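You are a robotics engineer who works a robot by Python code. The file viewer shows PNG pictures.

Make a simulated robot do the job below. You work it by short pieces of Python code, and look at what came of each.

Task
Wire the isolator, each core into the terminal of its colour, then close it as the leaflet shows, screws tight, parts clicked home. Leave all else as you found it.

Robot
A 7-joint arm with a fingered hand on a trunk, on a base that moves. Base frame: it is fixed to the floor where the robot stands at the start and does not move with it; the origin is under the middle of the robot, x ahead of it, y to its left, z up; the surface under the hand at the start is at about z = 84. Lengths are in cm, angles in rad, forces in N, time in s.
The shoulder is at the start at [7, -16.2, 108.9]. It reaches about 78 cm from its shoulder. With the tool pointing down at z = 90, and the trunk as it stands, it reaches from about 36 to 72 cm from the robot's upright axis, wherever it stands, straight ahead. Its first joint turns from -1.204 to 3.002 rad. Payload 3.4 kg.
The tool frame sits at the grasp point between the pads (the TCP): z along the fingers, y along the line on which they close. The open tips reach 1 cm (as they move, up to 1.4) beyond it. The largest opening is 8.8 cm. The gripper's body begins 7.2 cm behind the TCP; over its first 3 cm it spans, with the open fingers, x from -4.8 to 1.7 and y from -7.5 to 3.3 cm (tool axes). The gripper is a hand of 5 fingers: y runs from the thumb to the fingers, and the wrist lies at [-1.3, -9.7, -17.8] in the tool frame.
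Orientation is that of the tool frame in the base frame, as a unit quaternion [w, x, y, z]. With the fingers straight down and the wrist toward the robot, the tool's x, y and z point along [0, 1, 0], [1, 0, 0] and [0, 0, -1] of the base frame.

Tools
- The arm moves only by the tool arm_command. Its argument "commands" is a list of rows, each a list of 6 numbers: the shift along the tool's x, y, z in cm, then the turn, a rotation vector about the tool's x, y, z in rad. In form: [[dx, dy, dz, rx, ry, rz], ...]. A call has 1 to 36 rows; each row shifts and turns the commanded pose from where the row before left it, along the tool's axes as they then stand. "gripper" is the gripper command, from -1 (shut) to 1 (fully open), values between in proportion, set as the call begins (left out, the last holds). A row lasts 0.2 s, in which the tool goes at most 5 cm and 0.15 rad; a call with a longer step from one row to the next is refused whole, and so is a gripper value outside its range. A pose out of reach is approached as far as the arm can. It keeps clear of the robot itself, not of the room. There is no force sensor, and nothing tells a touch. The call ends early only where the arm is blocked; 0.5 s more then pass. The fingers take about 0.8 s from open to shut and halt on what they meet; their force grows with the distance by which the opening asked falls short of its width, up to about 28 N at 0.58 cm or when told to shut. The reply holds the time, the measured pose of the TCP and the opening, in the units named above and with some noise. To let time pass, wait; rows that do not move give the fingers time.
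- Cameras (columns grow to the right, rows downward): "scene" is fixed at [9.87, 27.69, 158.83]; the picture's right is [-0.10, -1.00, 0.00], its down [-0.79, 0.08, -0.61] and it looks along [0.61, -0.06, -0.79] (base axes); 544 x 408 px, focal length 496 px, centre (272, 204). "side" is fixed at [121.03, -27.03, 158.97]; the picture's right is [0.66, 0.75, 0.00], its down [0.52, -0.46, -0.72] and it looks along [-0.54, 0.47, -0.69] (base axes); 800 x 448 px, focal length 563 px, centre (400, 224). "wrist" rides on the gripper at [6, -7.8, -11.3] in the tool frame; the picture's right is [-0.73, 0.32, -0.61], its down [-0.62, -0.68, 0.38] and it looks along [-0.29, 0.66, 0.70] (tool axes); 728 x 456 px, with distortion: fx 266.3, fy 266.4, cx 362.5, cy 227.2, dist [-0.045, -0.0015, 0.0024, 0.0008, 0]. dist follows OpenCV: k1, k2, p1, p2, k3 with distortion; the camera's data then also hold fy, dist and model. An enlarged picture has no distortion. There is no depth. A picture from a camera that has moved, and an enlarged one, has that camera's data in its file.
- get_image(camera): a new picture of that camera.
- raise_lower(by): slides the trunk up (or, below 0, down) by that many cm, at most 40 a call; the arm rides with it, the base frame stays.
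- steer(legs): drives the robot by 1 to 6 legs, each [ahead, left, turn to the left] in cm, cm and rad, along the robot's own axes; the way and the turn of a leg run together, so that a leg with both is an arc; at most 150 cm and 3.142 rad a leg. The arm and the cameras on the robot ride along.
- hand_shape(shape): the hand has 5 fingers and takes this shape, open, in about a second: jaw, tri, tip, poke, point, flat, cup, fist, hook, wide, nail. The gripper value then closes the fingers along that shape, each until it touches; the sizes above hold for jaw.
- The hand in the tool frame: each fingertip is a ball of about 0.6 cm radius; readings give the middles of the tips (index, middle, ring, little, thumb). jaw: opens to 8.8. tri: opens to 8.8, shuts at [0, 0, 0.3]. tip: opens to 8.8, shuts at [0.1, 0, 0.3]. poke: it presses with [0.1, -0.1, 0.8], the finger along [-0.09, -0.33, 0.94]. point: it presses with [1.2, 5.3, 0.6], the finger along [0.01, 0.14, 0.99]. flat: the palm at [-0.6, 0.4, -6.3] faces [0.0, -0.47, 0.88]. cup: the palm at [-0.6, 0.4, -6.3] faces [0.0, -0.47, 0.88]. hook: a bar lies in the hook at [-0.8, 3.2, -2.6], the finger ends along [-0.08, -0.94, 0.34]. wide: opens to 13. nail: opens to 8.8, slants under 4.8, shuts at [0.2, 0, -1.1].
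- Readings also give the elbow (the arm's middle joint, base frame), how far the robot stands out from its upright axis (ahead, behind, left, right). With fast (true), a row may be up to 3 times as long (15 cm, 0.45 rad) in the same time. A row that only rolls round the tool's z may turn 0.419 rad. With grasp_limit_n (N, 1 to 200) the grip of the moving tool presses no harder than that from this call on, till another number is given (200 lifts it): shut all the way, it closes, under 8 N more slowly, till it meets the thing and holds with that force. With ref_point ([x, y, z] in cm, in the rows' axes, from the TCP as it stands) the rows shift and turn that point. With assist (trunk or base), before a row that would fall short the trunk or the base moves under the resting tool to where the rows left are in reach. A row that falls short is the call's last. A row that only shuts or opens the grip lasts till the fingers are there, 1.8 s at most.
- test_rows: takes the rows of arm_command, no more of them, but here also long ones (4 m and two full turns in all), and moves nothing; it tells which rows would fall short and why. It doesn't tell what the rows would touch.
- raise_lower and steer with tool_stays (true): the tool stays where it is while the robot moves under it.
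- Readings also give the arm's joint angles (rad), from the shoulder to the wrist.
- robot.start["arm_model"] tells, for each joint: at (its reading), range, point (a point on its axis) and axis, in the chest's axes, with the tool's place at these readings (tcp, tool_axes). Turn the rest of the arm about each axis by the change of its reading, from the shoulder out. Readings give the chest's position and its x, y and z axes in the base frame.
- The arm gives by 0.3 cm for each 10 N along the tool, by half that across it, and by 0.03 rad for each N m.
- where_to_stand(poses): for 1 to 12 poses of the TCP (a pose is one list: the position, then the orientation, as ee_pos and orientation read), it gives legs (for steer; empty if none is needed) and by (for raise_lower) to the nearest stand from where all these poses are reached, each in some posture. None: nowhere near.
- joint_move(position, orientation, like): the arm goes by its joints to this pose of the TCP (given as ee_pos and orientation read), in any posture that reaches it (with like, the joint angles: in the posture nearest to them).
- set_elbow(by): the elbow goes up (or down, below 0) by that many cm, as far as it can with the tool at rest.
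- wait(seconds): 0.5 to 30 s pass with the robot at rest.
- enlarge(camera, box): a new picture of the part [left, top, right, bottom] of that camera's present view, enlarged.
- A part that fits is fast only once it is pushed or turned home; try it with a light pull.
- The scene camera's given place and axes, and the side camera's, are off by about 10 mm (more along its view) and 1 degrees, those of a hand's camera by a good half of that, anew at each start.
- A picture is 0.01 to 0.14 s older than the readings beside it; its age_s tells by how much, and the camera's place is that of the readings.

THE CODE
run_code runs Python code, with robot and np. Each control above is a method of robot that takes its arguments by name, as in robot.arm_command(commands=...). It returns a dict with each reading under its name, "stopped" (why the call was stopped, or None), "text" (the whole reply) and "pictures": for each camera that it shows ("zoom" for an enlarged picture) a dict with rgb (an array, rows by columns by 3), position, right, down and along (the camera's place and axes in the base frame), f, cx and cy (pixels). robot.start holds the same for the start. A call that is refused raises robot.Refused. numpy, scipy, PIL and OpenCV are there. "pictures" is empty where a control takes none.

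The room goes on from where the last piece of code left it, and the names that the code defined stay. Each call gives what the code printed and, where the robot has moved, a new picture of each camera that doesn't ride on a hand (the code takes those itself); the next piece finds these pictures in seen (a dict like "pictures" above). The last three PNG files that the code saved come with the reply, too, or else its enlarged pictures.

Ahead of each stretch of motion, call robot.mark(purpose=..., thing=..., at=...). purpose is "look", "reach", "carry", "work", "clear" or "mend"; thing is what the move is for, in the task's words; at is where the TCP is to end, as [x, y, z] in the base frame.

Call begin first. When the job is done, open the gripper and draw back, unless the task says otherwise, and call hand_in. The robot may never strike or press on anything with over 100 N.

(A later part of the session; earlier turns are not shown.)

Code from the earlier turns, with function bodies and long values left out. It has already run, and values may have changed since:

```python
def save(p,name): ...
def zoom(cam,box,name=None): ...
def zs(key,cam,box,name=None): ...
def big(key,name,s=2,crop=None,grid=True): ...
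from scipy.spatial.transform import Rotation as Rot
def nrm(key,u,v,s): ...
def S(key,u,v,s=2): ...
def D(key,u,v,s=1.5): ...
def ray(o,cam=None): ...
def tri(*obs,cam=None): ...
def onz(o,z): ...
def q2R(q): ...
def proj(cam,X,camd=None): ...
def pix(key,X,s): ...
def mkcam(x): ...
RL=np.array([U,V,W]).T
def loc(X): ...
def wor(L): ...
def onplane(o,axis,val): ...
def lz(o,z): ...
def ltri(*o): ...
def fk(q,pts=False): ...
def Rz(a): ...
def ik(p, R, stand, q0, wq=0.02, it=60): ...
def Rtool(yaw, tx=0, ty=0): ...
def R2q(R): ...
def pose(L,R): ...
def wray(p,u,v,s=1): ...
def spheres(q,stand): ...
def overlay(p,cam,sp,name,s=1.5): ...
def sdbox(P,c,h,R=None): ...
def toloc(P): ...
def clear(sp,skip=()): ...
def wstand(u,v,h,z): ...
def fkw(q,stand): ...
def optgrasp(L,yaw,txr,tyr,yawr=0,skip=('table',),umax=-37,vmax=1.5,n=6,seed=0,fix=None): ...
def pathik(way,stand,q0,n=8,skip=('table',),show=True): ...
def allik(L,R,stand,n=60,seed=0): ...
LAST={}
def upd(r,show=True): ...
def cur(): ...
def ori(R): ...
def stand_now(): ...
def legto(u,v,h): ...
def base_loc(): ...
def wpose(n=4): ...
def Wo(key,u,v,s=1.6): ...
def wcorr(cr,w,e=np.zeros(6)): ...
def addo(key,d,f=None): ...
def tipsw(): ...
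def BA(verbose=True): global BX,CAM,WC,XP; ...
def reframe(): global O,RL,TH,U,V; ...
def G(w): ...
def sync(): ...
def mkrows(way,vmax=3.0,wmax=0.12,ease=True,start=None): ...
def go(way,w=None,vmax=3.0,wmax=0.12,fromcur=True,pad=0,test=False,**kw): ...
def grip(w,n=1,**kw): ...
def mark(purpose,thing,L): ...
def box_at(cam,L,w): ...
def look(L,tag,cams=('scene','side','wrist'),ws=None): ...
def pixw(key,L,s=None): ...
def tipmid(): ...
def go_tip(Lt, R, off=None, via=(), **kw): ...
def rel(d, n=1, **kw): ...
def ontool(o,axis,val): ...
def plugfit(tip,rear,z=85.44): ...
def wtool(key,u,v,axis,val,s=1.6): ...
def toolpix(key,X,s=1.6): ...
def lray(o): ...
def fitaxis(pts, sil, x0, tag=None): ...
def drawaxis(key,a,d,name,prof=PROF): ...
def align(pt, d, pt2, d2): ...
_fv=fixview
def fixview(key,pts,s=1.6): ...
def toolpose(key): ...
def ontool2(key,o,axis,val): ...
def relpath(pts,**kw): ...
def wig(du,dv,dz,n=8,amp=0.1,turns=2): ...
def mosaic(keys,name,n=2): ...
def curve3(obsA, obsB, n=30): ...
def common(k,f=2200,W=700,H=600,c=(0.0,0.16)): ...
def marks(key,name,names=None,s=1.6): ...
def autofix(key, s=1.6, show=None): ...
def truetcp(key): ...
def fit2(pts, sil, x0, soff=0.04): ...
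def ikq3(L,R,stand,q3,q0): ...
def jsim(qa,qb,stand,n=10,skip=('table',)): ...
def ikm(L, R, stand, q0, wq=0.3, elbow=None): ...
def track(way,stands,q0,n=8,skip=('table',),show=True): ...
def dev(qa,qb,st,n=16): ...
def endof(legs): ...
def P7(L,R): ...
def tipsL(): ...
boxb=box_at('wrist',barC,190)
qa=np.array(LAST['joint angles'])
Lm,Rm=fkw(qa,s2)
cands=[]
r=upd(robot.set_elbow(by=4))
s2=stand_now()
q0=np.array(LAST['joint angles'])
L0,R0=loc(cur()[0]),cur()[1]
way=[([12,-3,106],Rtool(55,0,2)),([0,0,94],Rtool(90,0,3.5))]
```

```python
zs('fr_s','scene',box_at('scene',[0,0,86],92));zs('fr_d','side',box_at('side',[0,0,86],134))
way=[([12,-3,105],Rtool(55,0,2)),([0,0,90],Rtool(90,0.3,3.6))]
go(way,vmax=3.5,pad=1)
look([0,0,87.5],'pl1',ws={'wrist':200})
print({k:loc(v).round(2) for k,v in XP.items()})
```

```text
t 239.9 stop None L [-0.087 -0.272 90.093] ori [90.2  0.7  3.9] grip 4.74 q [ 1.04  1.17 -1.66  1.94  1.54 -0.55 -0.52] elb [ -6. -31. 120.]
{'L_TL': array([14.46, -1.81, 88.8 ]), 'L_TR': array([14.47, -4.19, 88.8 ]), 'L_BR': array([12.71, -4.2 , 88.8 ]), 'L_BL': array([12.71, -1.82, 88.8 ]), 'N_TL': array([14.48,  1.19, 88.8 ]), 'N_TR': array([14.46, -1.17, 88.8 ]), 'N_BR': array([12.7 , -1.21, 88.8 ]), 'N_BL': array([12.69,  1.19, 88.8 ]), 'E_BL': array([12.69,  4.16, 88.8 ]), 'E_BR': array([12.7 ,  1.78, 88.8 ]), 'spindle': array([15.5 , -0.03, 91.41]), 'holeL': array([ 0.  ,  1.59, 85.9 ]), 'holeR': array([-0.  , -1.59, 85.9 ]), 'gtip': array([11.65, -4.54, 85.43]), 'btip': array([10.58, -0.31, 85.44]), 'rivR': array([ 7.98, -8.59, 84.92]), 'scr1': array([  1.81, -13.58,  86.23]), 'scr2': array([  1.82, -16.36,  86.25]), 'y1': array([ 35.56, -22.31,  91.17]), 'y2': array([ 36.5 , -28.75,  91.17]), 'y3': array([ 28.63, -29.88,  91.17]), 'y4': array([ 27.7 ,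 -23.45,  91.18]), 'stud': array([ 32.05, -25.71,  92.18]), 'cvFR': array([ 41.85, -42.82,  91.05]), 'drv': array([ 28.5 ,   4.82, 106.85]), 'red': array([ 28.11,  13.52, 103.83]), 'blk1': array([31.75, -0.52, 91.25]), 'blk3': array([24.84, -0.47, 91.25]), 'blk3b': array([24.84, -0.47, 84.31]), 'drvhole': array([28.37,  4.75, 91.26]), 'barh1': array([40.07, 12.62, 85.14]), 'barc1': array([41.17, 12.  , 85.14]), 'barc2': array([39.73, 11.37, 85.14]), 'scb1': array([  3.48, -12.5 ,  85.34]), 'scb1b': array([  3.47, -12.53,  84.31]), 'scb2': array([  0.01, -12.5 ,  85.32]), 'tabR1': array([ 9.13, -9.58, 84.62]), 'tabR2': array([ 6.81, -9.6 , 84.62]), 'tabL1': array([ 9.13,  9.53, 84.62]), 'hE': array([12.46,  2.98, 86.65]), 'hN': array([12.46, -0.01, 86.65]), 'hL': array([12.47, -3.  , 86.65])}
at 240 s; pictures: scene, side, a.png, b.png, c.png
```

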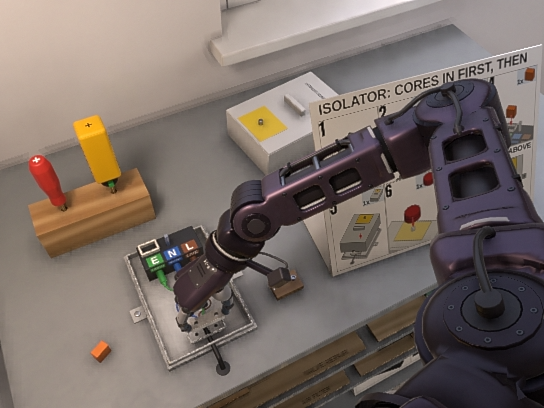

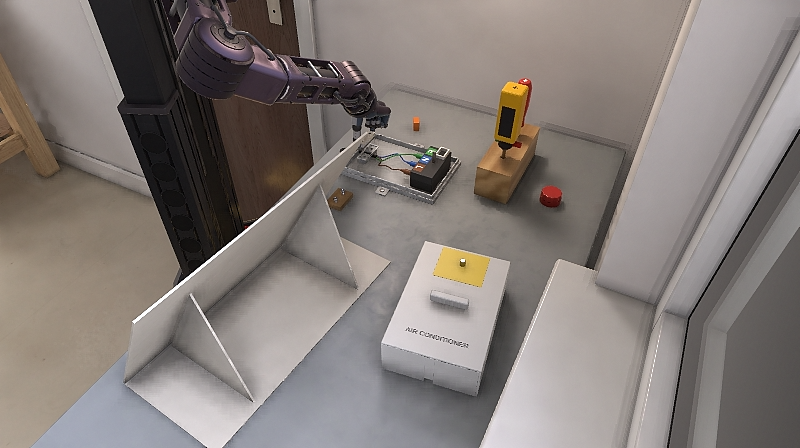

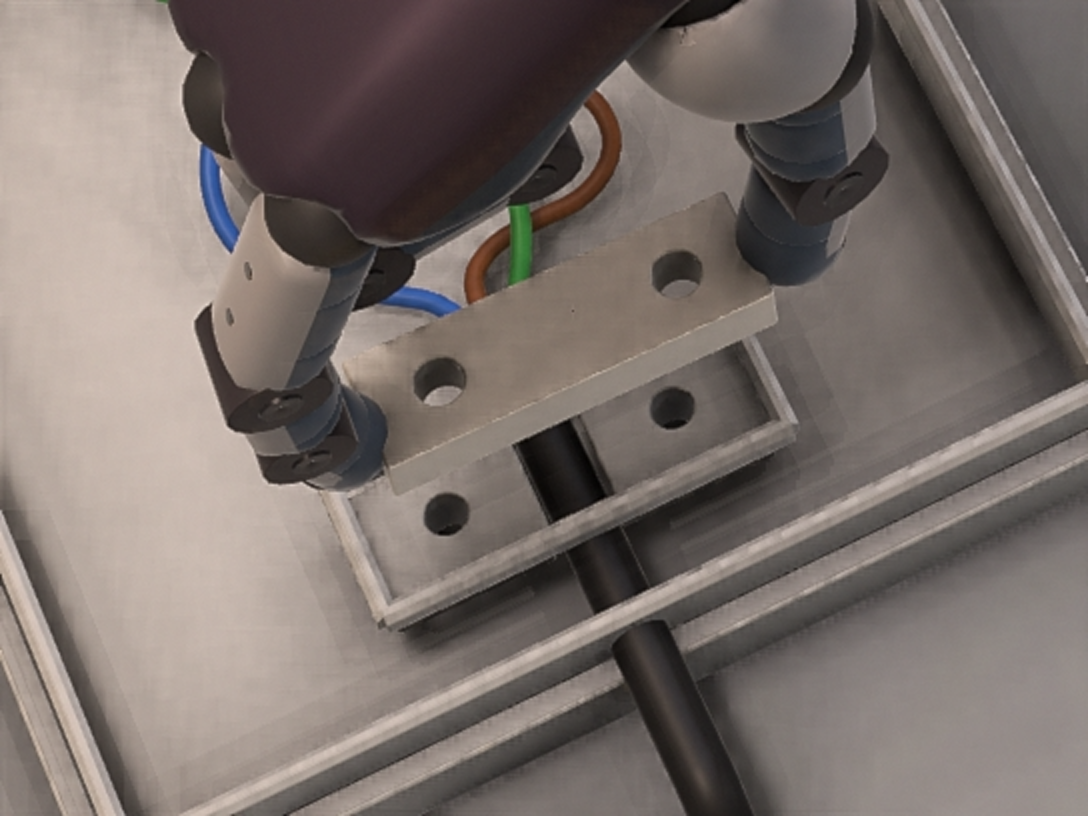

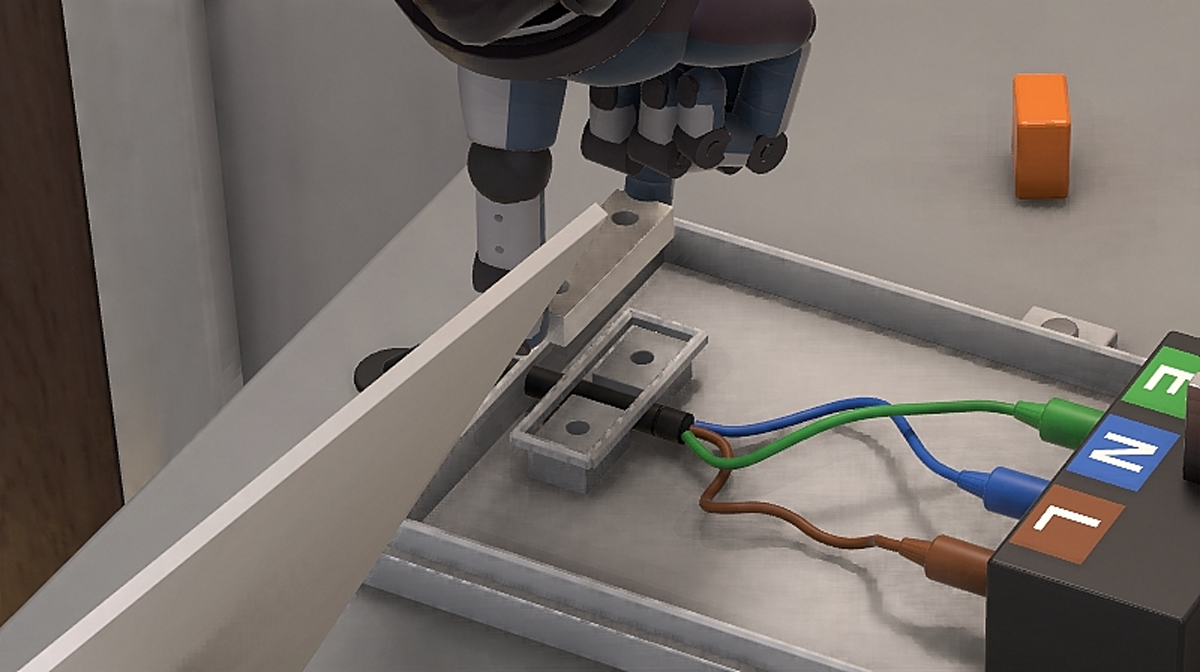

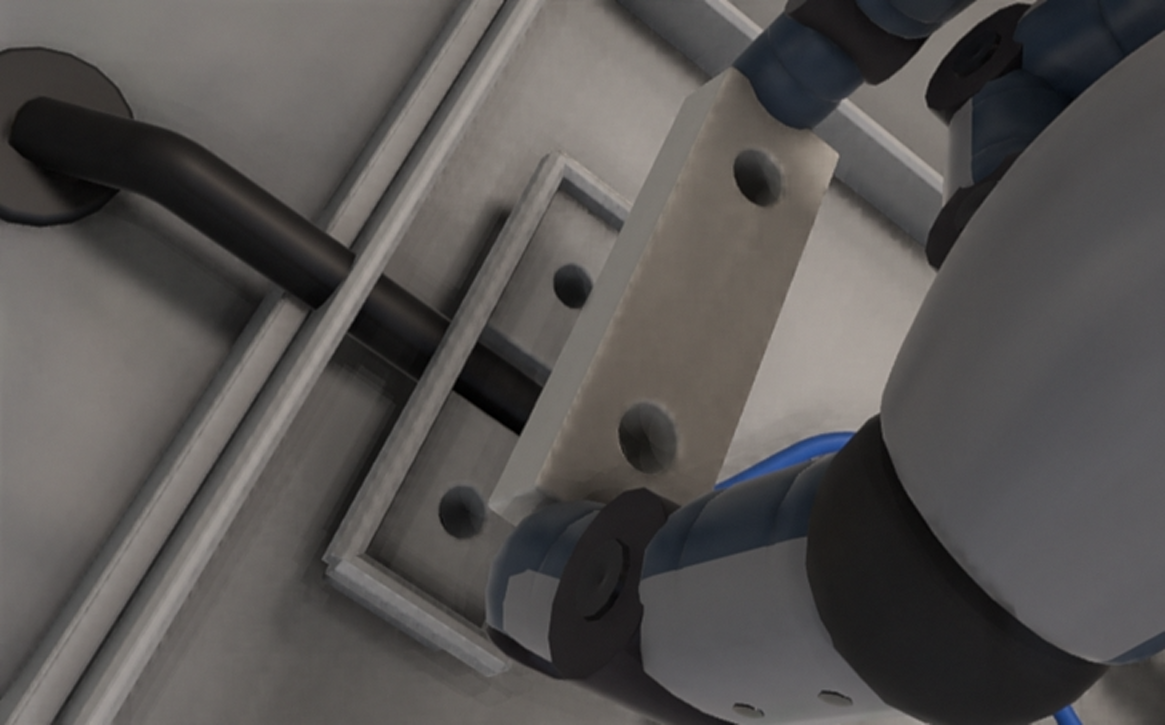

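```python
print('frame L',ltri(S('pl1_s',446,513),D('pl1_d',642,357)),'R',ltri(S('pl1_s',672,407),D('pl1_d',578,428)))
print('pred wrist',pixw('pl1_w',[0,1.595,85.9]),pixw('pl1_w',[0,-1.595,85.9]))
_fv('pl1_w',{'holeL':(572,285),'holeR':(462,512)},1.6)
print('bar L',ltri(S('pl1_s',440,381),D('pl1_d',625,218)),ltri(S('pl1_s',440,381),D('pl1_d',625,218),Wo('pl1_w',758,177)))
print('bar R',ltri(S('pl1_s',677,273),Wo('pl1_w',648,437)))
print('corner far-right top',ltri(S('pl1_s',725,192),D('pl1_d',564,316)))
print('corner far-left top',ltri(S('pl1_s',342,366),D('pl1_d',673,205),Wo('pl1_w',838,153)))
print('corner near-left top',ltri(S('pl1_s',388,463),D('pl1_d',618,190),Wo('pl1_w',731,68)))
print('corner near-right top',ltri(S('pl1_s',773,290),Wo('pl1_w',538,485)))
print('corner near-right bot',ltri(S('pl1_s',777,322),Wo('pl1_w',489,503)))
print('corner near-left bot',ltri(S('pl1_s',394,494),Wo('pl1_w',686,99)))
for n,p in (('inner near-left',(390,603)),('inner near-right',(780,421)),('outer nl',(386,617)),('outer nr',(796,423))): print(n,lz(S('pl1_s',*p),86.15))
print(truetcp('pl1_w'))
```

```text
frame L (array([ 0.009,  1.58 , 85.905]), np.float64(0.009)) R (array([ 0.016, -1.616, 85.886]), np.float64(0.008))
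pred wrist [569. 290.] [458. 516.]
view fix [-0.002 -0.037 -0.026] res [ 0.1  0.5 -0.3 -0.2]
bar L (array([-0.167,  1.293, 90.09 ]), np.float64(0.001)) (array([-0.16 ,  1.296, 90.107]), np.float64(0.024))
bar R (array([-0.216, -1.891, 90.192]), np.float64(0.016))
corner far-right top (array([ 0.531, -2.884, 90.135]), np.float64(0.003))
corner far-left top (array([ 0.6  ,  2.288, 90.092]), np.float64(0.032))
corner near-left top (array([-0.89 ,  2.27 , 90.089]), np.float64(0.018))
corner near-right top (array([-0.987, -2.861, 90.222]), np.float64(0.017))
corner near-right bot (array([-1.007, -2.848, 89.349]), np.float64(0.027))
corner near-left bot (array([-0.895,  2.301, 89.222]), np.float64(0.0))
inner near-left [-0.883  2.703 86.15 ]
inner near-right [-0.914 -2.756 86.15 ]
outer nl [-1.033  2.818 86.15 ]
outer nr [-1.035 -2.931 86.15 ]
[-0.188 -0.244 90.225]
at 240 s; pictures: none, as the robot has not moved
```

```python
def relm(d,rot=(0,0,0),n=2,pad=0,ref=None,**kw):
    # shift d (local axes) and turn rot (deg, local axes) from the commanded pose, about the point ref (local; default TCP)
    p,R=cur();Q=Rot.from_rotvec(RL@np.radians(np.array(rot,float)));c=wor(ref) if ref is not None else p
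    ts=np.linspace(0,1,n+1)[1:]
    if n>=3: w=np.r_[0.6,np.ones(n-2),0.6];ts=np.cumsum(w)/w.sum()
    rows=[];pp,RR=p,R
    for t in ts:
        Qt=Rot.from_rotvec(Q.as_rotvec()*t).as_matrix();p1=c+Qt@(p-c)+RL@np.array(d,float)*t;R1=Qt@R
        rows.append([float(a) for a in np.r_[RR.T@(p1-pp),Rot.from_matrix(RR.T@R1).as_rotvec()]]);pp,RR=p1,R1
    return upd(robot.arm_command(commands=rows+[[0.]*6]*pad,**kw))
relm([0.2,0.28,-2.8],rot=(1.4,-1.5,0.95),n=4,pad=1)
look([0,0,86.5],'pl2',ws={'wrist':200})
```

```text
t 241.1 stop None L [ 0.102 -0.101 87.263] ori [91.3 -0.9  2.1] grip 4.72 q [ 0.97  1.13 -1.67  1.86  1.56 -0.46 -0.63] elb [ -6. -31. 119.]
at 241 s; pictures: scene, side, a.png, b.png, c.png
```

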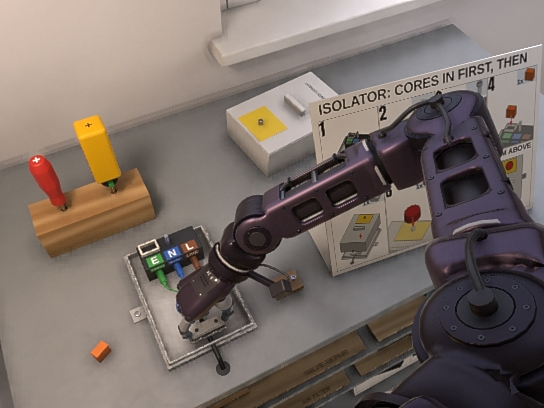

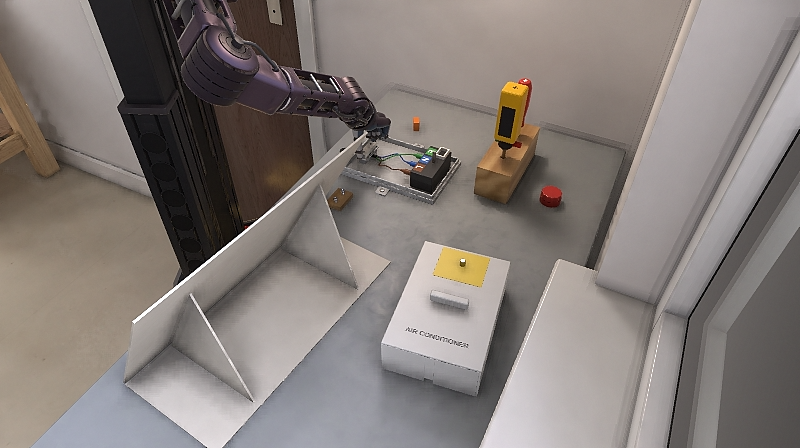

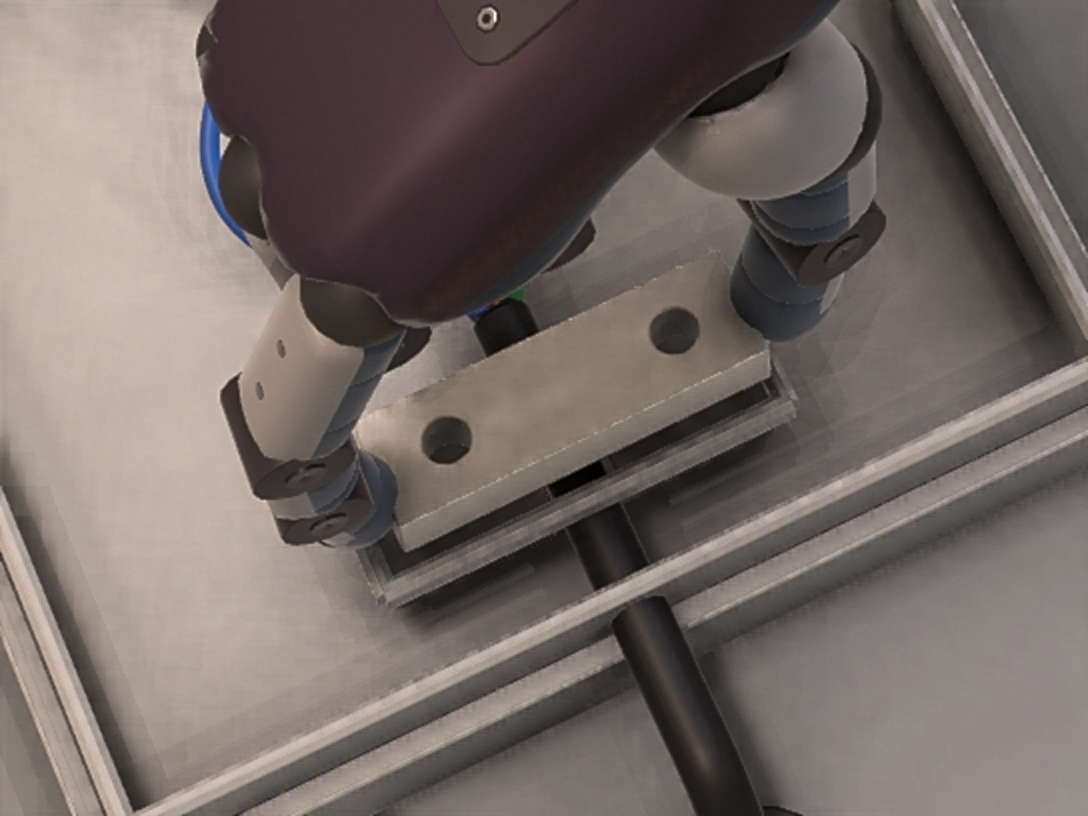

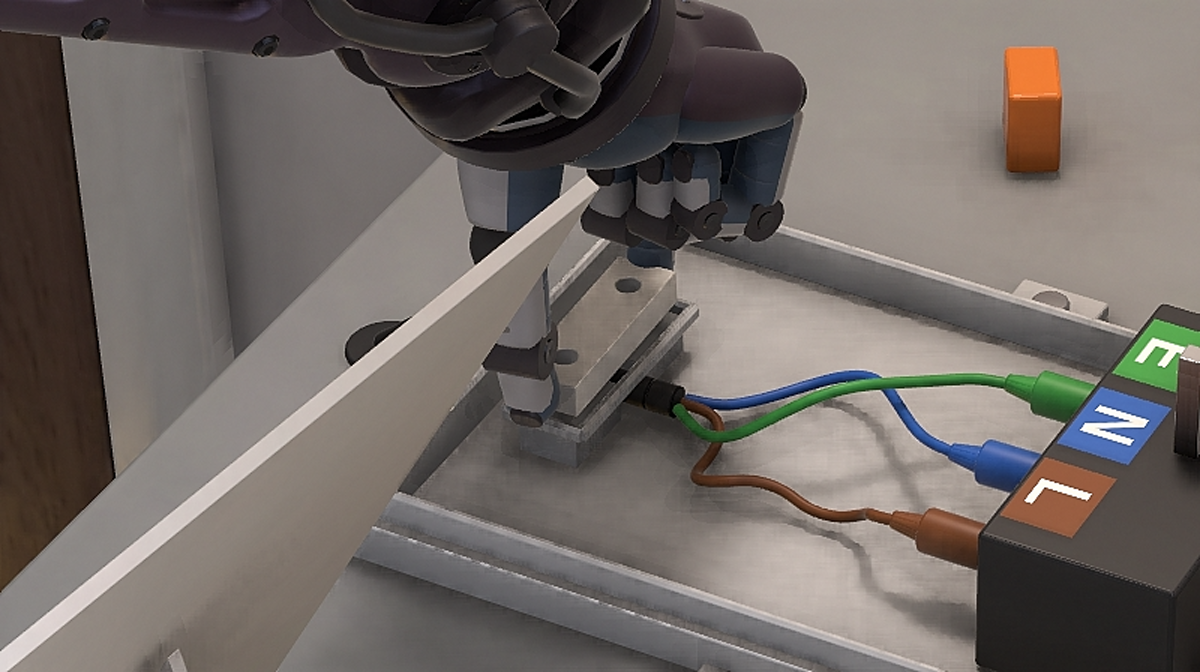

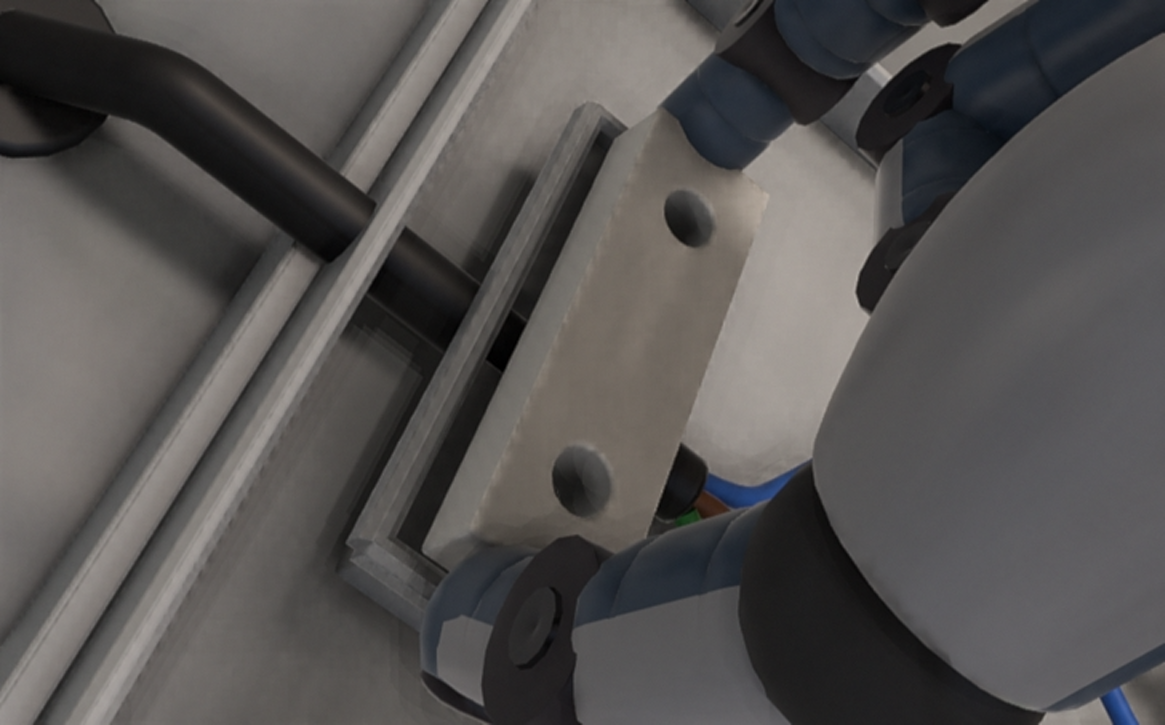

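```python
print('bar L',ltri(S('pl2_s',447,440),D('pl2_d',628,285)),'R',ltri(S('pl2_s',675,330),D('pl2_d',566,356)))
```

```text
bar L (array([-0.002,  1.422, 87.341]), np.float64(0.003)) R (array([ 0.061, -1.768, 87.328]), np.float64(0.011))
at 241 s; pictures: none, as the robot has not moved
```

```python
relm([-0.02,0.17,-0.2],rot=(0,0,-1.0),n=1,pad=1)
look([0,0,86.5],'pl3',ws={'wrist':200})
```

```text
t 241.7 stop None L [ 0.06   0.089 87.143] ori [90.3 -0.9  2.3] grip 4.72 q [ 0.96  1.13 -1.67  1.86  1.52 -0.45 -0.59] elb [ -6. -30. 119.]
at 242 s; pictures: scene, side, a.png, b.png, c.png
```

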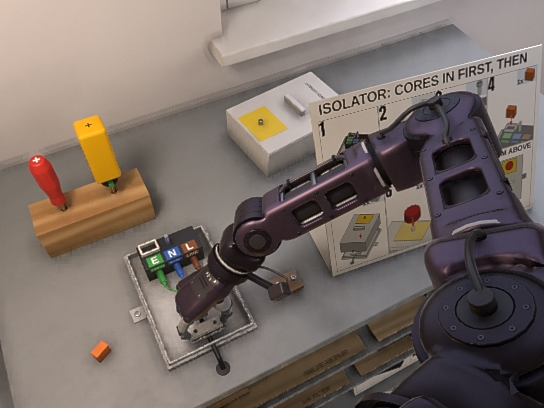

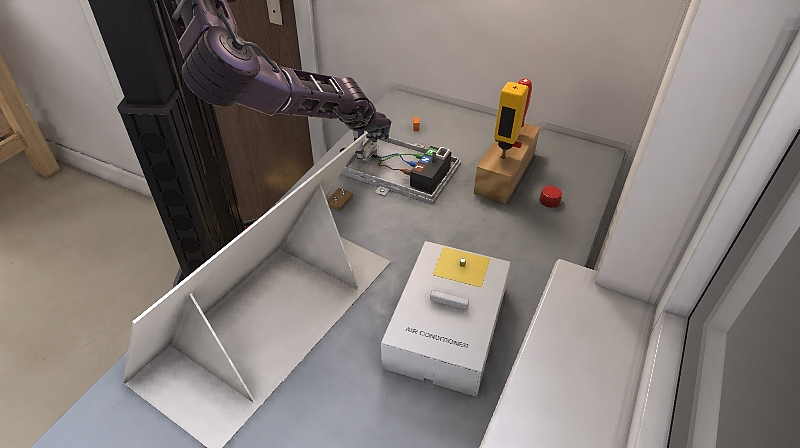

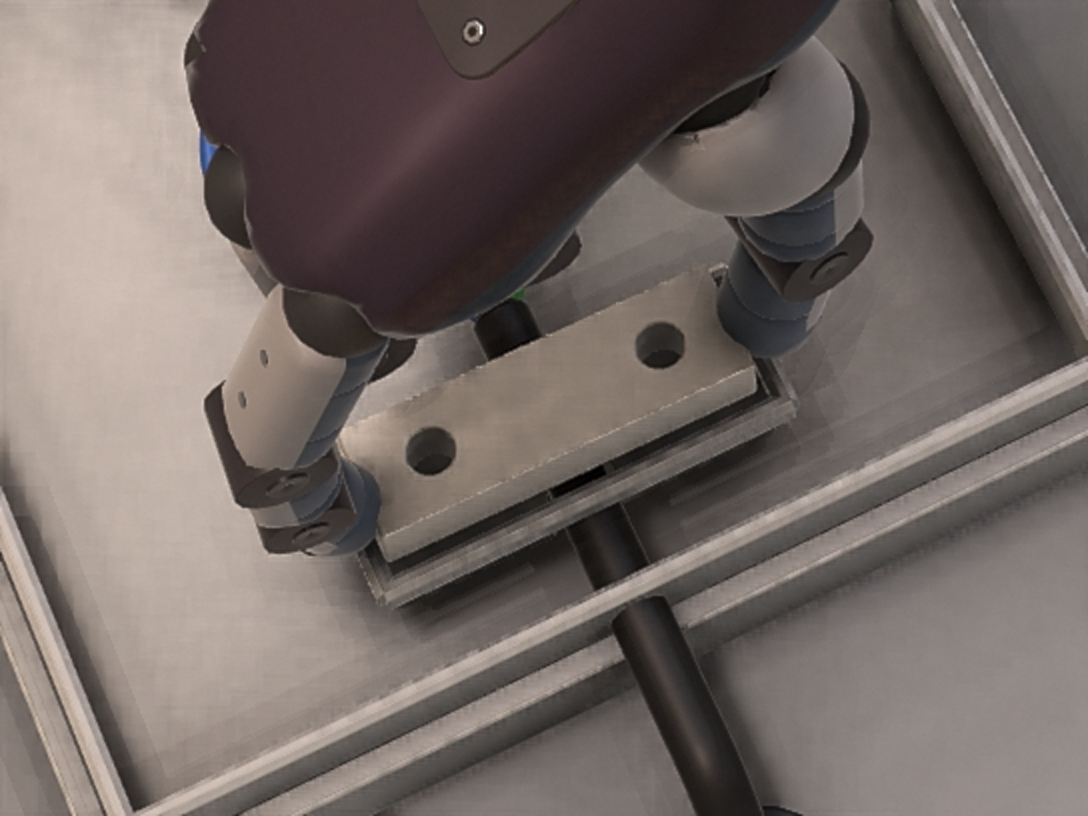

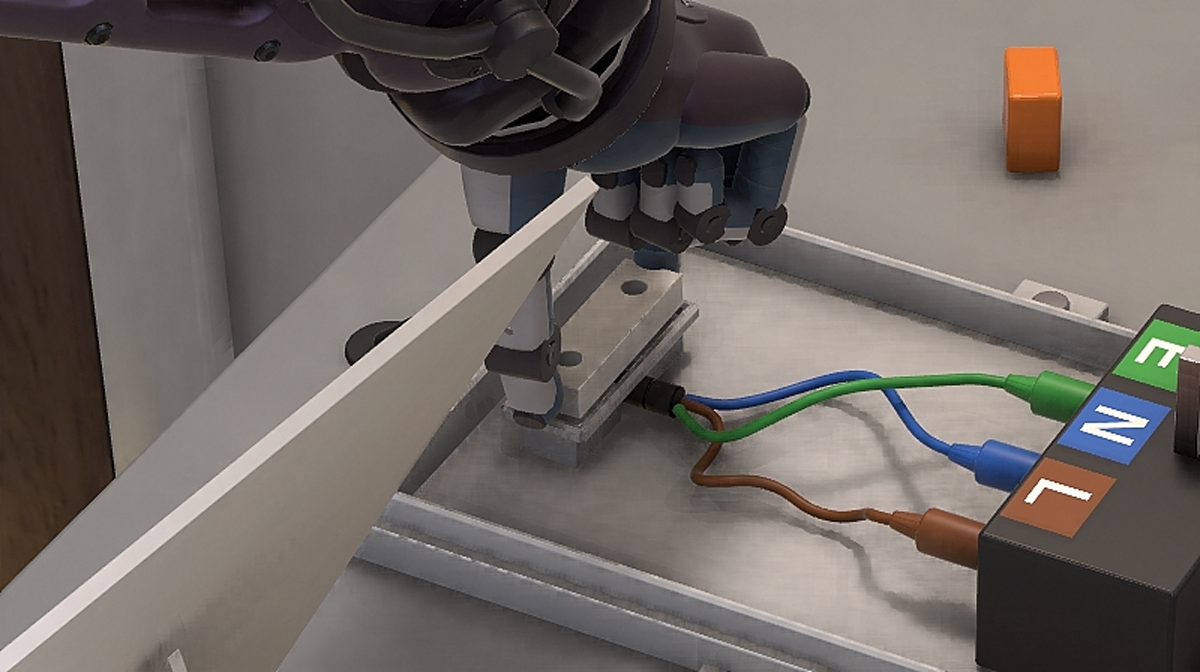

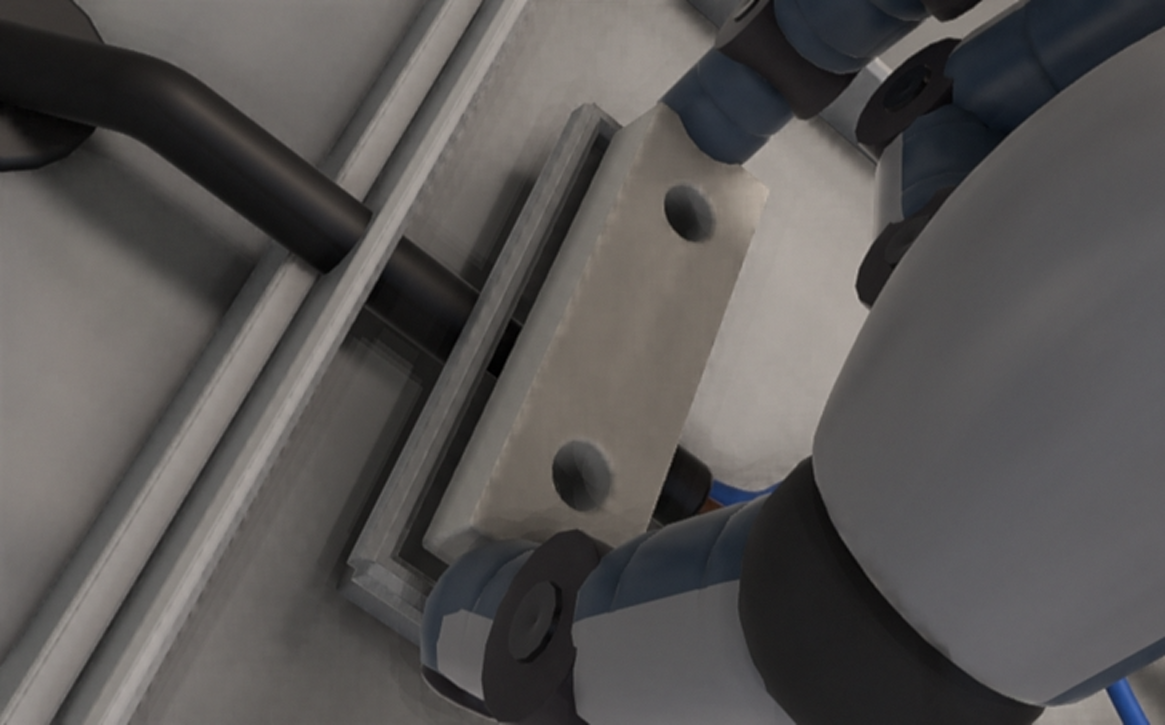

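```python
a=ltri(S('pl3_s',431,451),D('pl3_d',634,287));b=ltri(S('pl3_s',660,345),D('pl3_d',570,358));print(a,b)
c=(a[0]+b[0])/2;e=np.array([0.012,-0.018,86.75])-c;print(c,e)
if np.abs(e[:2]).max()<0.1:
    relm([e[0],e[1],e[2]-0.03],n=2,pad=1)
    look([0,0,86.5],'pl4',ws={'wrist':200})
```

```text
(array([ 0.036,  1.646, 87.153]), np.float64(0.004)) (array([ 0.044, -1.542, 87.119]), np.float64(0.002))
[ 0.04   0.052 87.136] [-0.028 -0.07  -0.386]
t 242.5 stop None L [ 0.075  0.018 86.773] ori [90.4 -1.   2.1] grip 4.72 q [ 0.96  1.12 -1.67  1.85  1.53 -0.44 -0.6 ] elb [ -6. -30. 119.]
at 243 s; pictures: scene, side, a.png, b.png, c.png
```

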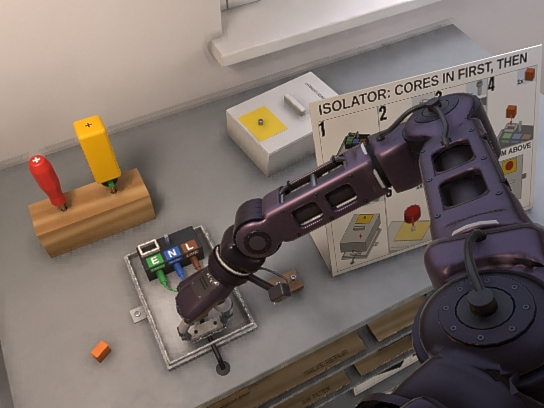

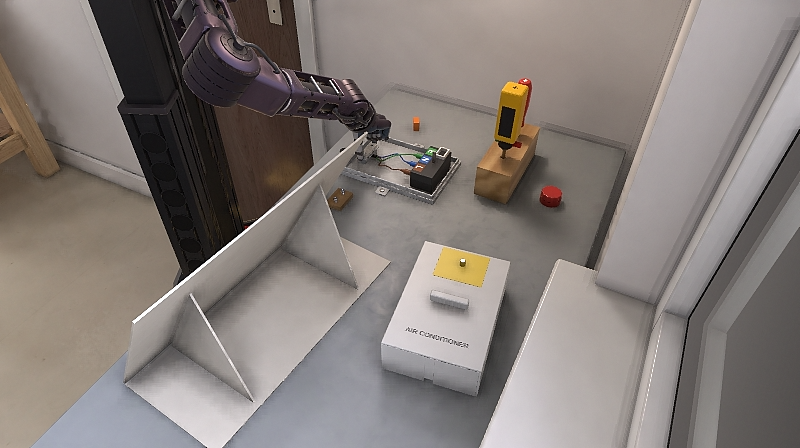

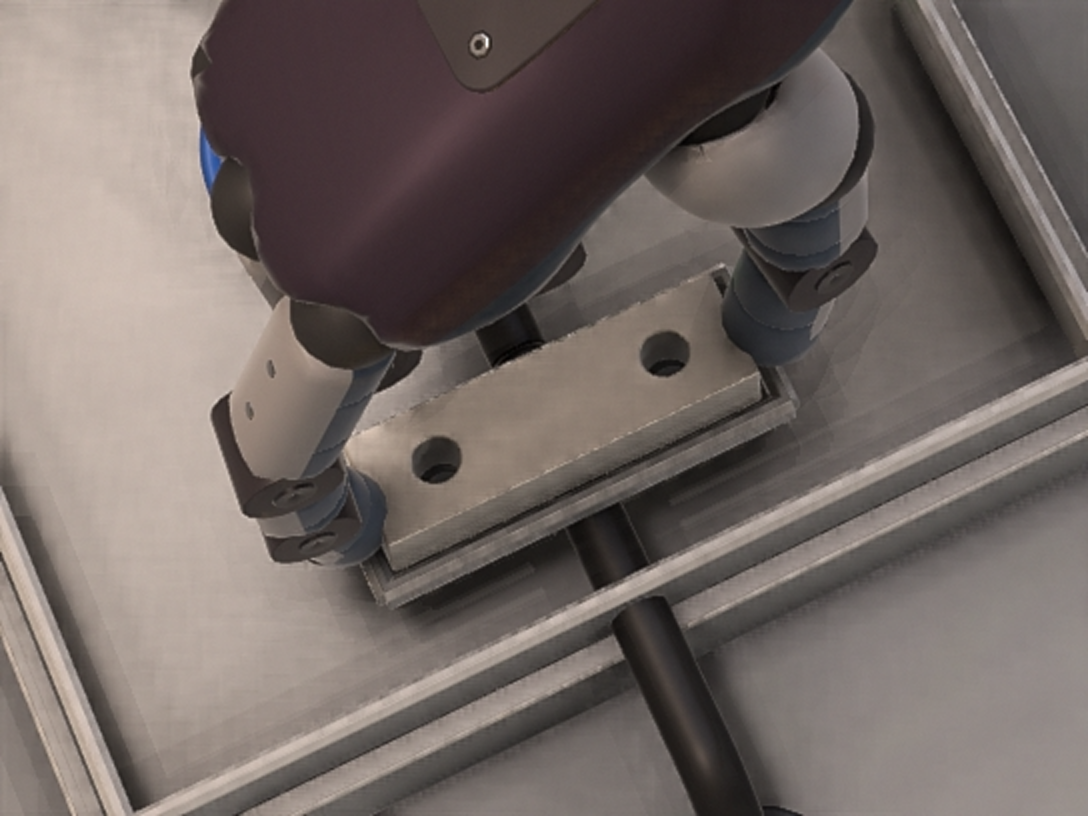

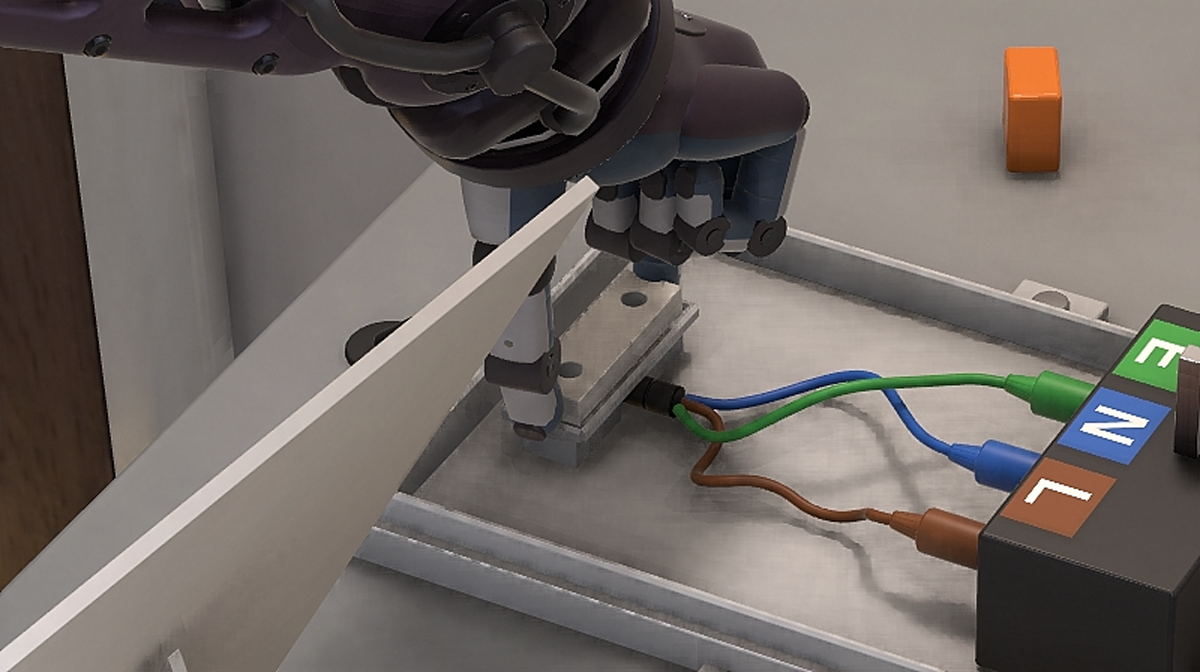

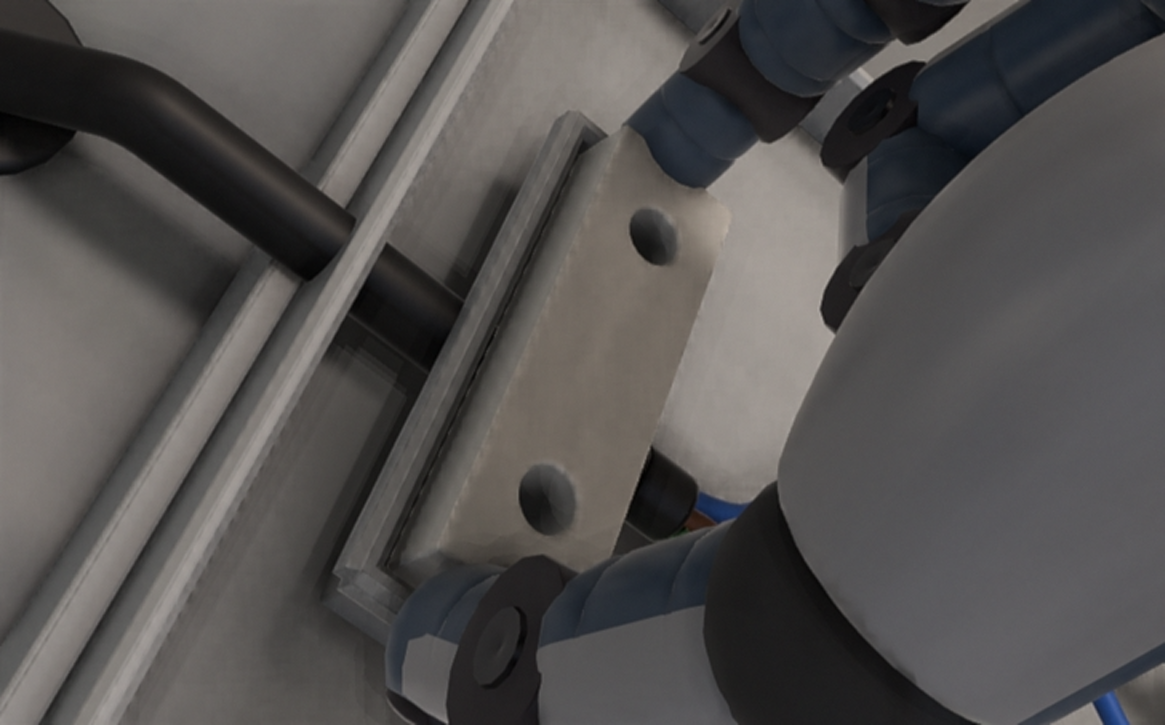

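```python
a=ltri(S('pl4_s',436,460),D('pl4_d',634,299));b=ltri(S('pl4_s',665,353),D('pl4_d',570,369));print(a,b)
if max(a[0][2],b[0][2])<86.85:
    mark('clear','clamp bar',[0,-1,90])
    grip(6.0,n=2,grasp_limit_n=200)
    go([([0.1,0,88.5],None,1.0),([0.3,-1.5,91],Rtool(85,0,0),2.0)])
    look([0,0,86.5],'pl5',ws={'wrist':200})
    zs('scr_s','scene',box_at('scene',[1.8,-15,86],92));big('scr_s','b.png',s=2)
    zs('scr_d','side',box_at('side',[1.8,-15,86],134));big('scr_d','c.png',s=3,crop=(250,140,550,320))
```

```text
(array([ 0.042,  1.613, 86.82 ]), np.float64(0.002)) (array([ 0.049, -1.585, 86.823]), np.float64(0.009))
t 244.1 stop None L [-0.046  0.013 86.833] ori [90.4 -1.   2.1] grip 6.27 q [ 0.96  1.12 -1.67  1.85  1.53 -0.44 -0.6 ] elb [ -6. -30. 119.]
tips [[-0.09, 3.57, 86.43], [-0.06, -3.64, 86.46]] [0.0, 3.55, 0.47] [0.03, -3.66, 0.31]
t 245.4 stop None L [ 0.324 -1.434 90.873] ori [84.9 -0.1  0.1] grip 6.27 q [ 1.    1.24 -1.64  2.02  1.31 -0.49 -0.3 ] elb [ -7. -33. 121.]
at 245 s; pictures: scene, side, a.png, b.png, c.png
```

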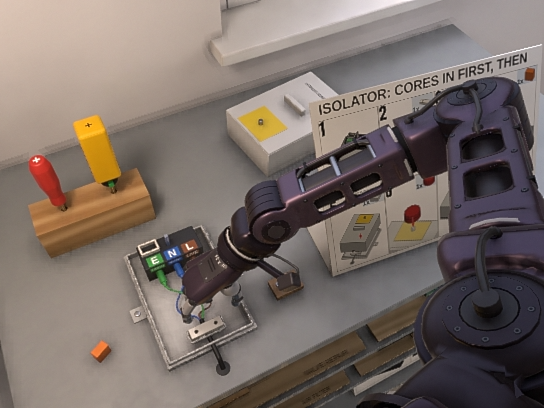

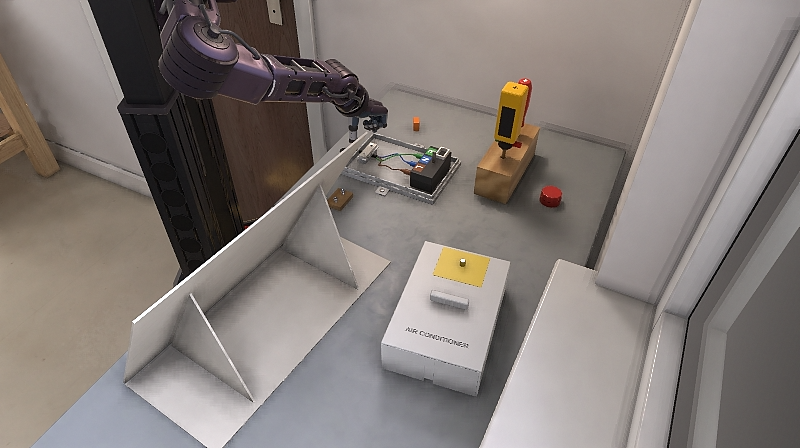

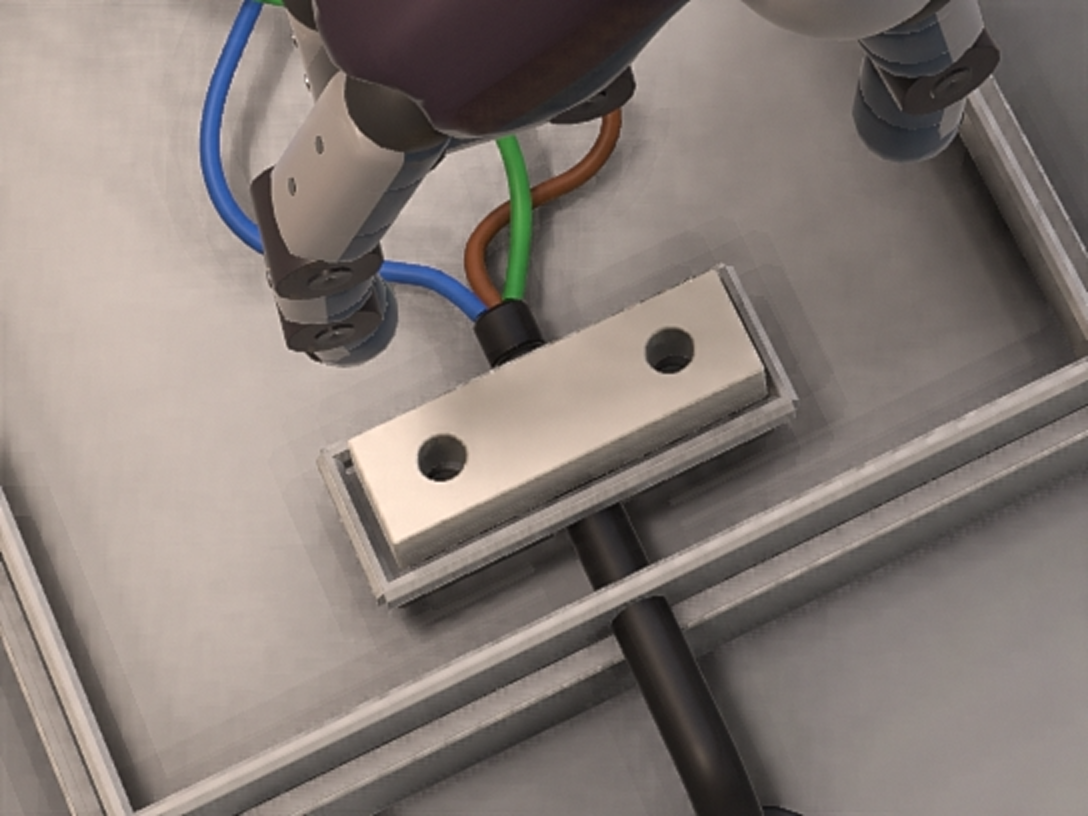

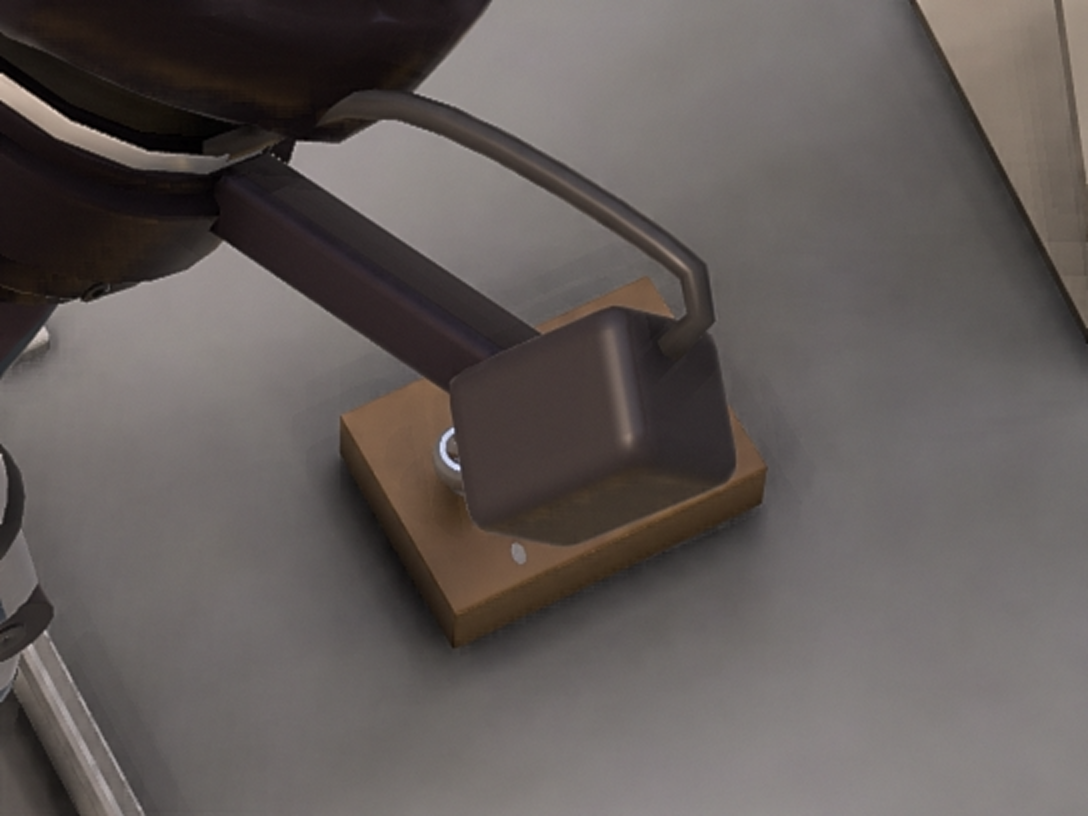

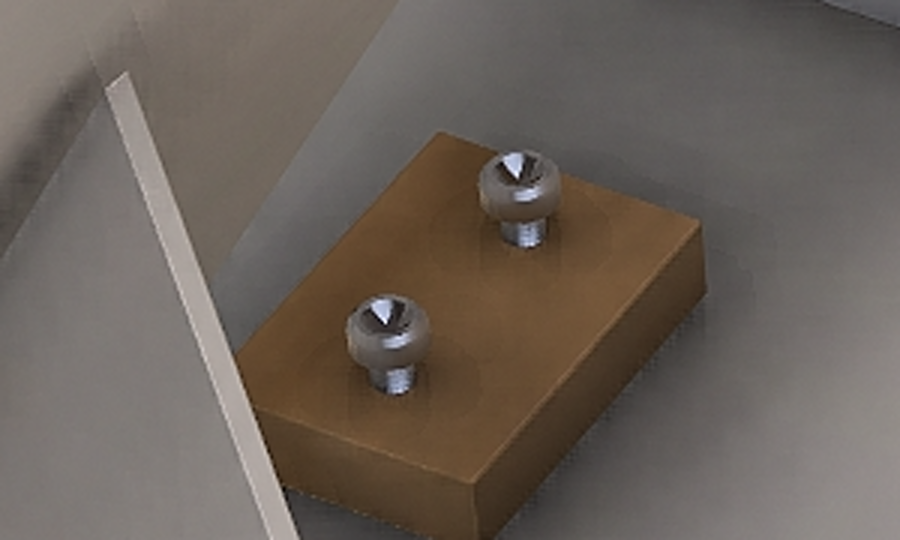

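```python
big('pl5_d','a.png',s=3,crop=(270,140,570,320));big('pl5_w','b.png',s=1.6)
s2=stand_now();q0=np.array(LAST['joint angles']);L0,R0=loc(cur()[0]),cur()[1]
for yaw in (0,20,40,60,90):
    for ty in (0,):
        print(yaw,ty)
        track([(L0,R0),([1.8,-13.6,90],Rtool(yaw,0,ty)),([1.8,-13.6,86.3],Rtool(yaw,0,ty)),([1.8,-16.4,86.3],Rtool(yaw,0,ty))],s2,q0,n=6,skip=('table','block'))
```

```text
0 0
   [  1.8 -13.6  90. ] q [ 0.47  1.39 -1.3   2.26  0.13 -1.14  1.79] err 0.00 elbow [-12. -37. 121.] {}
   [  1.8 -13.6  86.3] q [ 0.42  1.31 -1.33  2.15  0.05 -1.09  1.83] err 0.00 elbow [-12. -36. 119.] {}
   [  1.8 -16.4  86.3] q [ 0.39  1.39 -1.34  2.14  0.01 -1.    1.87] err 0.00 elbow [-13. -37. 121.] {'leaf': 2.1}
20 0
   [  1.8 -13.6  90. ] q [ 0.52  1.48 -1.37  2.21  0.1  -0.79  1.55] err 0.00 elbow [-13. -38. 124.] {}
   [  1.8 -13.6  86.3] q [ 0.47  1.4  -1.4   2.1  -0.01 -0.76  1.62] err 0.00 elbow [-13. -37. 121.] {}
   [  1.8 -16.4  86.3] q [ 0.43  1.46 -1.4   2.07 -0.07 -0.66  1.68] err 0.00 elbow [-14. -38. 123.] {'leaf': 2.7}
40 0
   [  1.8 -13.6  90. ] q [ 0.62  1.53 -1.46  2.12  0.23 -0.45  1.16] err 0.00 elbow [-14. -38. 125.] {}
   [  1.8 -13.6  86.3] q [ 0.55  1.44 -1.47  2.01  0.06 -0.42  1.3 ] err 0.00 elbow [-13. -38. 123.] {}
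   [  1.8 -16.4  86.3] q [ 0.51  1.5  -1.46  1.98 -0.03 -0.32  1.38] err 0.00 elbow [-14. -38. 124.] {'leaf': 2.7}
60 0
   [  1.8 -13.6  90. ] q [ 0.85  1.53 -1.66  2.    1.07 -0.23  0.08] err 0.00 elbow [-13. -38. 125.] {}
   [  1.8 -13.6  86.3] q [ 0.75  1.44 -1.64  1.9   0.88 -0.15  0.24] err 0.00 elbow [-12. -37. 123.] {}
   [  1.8 -16.4  86.3] q [ 0.93  1.49 -1.86  1.86  1.45 -0.08 -0.34] err 0.00 elbow [-13. -38. 125.] {'leaf': 2.3, 'leafrib': 3.4}
90 0
   [  1.8 -13.6  90. ] q [ 0.87  1.46 -1.58  1.81  2.12 -0.55 -1.33] err 0.00 elbow [-12. -37. 124.] {'leaf': 3.5}
   [  1.8 -13.6  86.3] q [ 0.8   1.38 -1.59  1.71  2.2  -0.49 -1.46] err 0.00 elbow [-11. -36. 122.] {'leaf': 1.9}
   [  1.8 -16.4  86.3] q [ 0.75  1.42 -1.56  1.66  2.33 -0.53 -1.62] err 0.00 elbow [-12. -37. 123.] {'leaf': 0.5, 'leafrib': 3.5}
at 245 s; pictures: a.png, b.png
```

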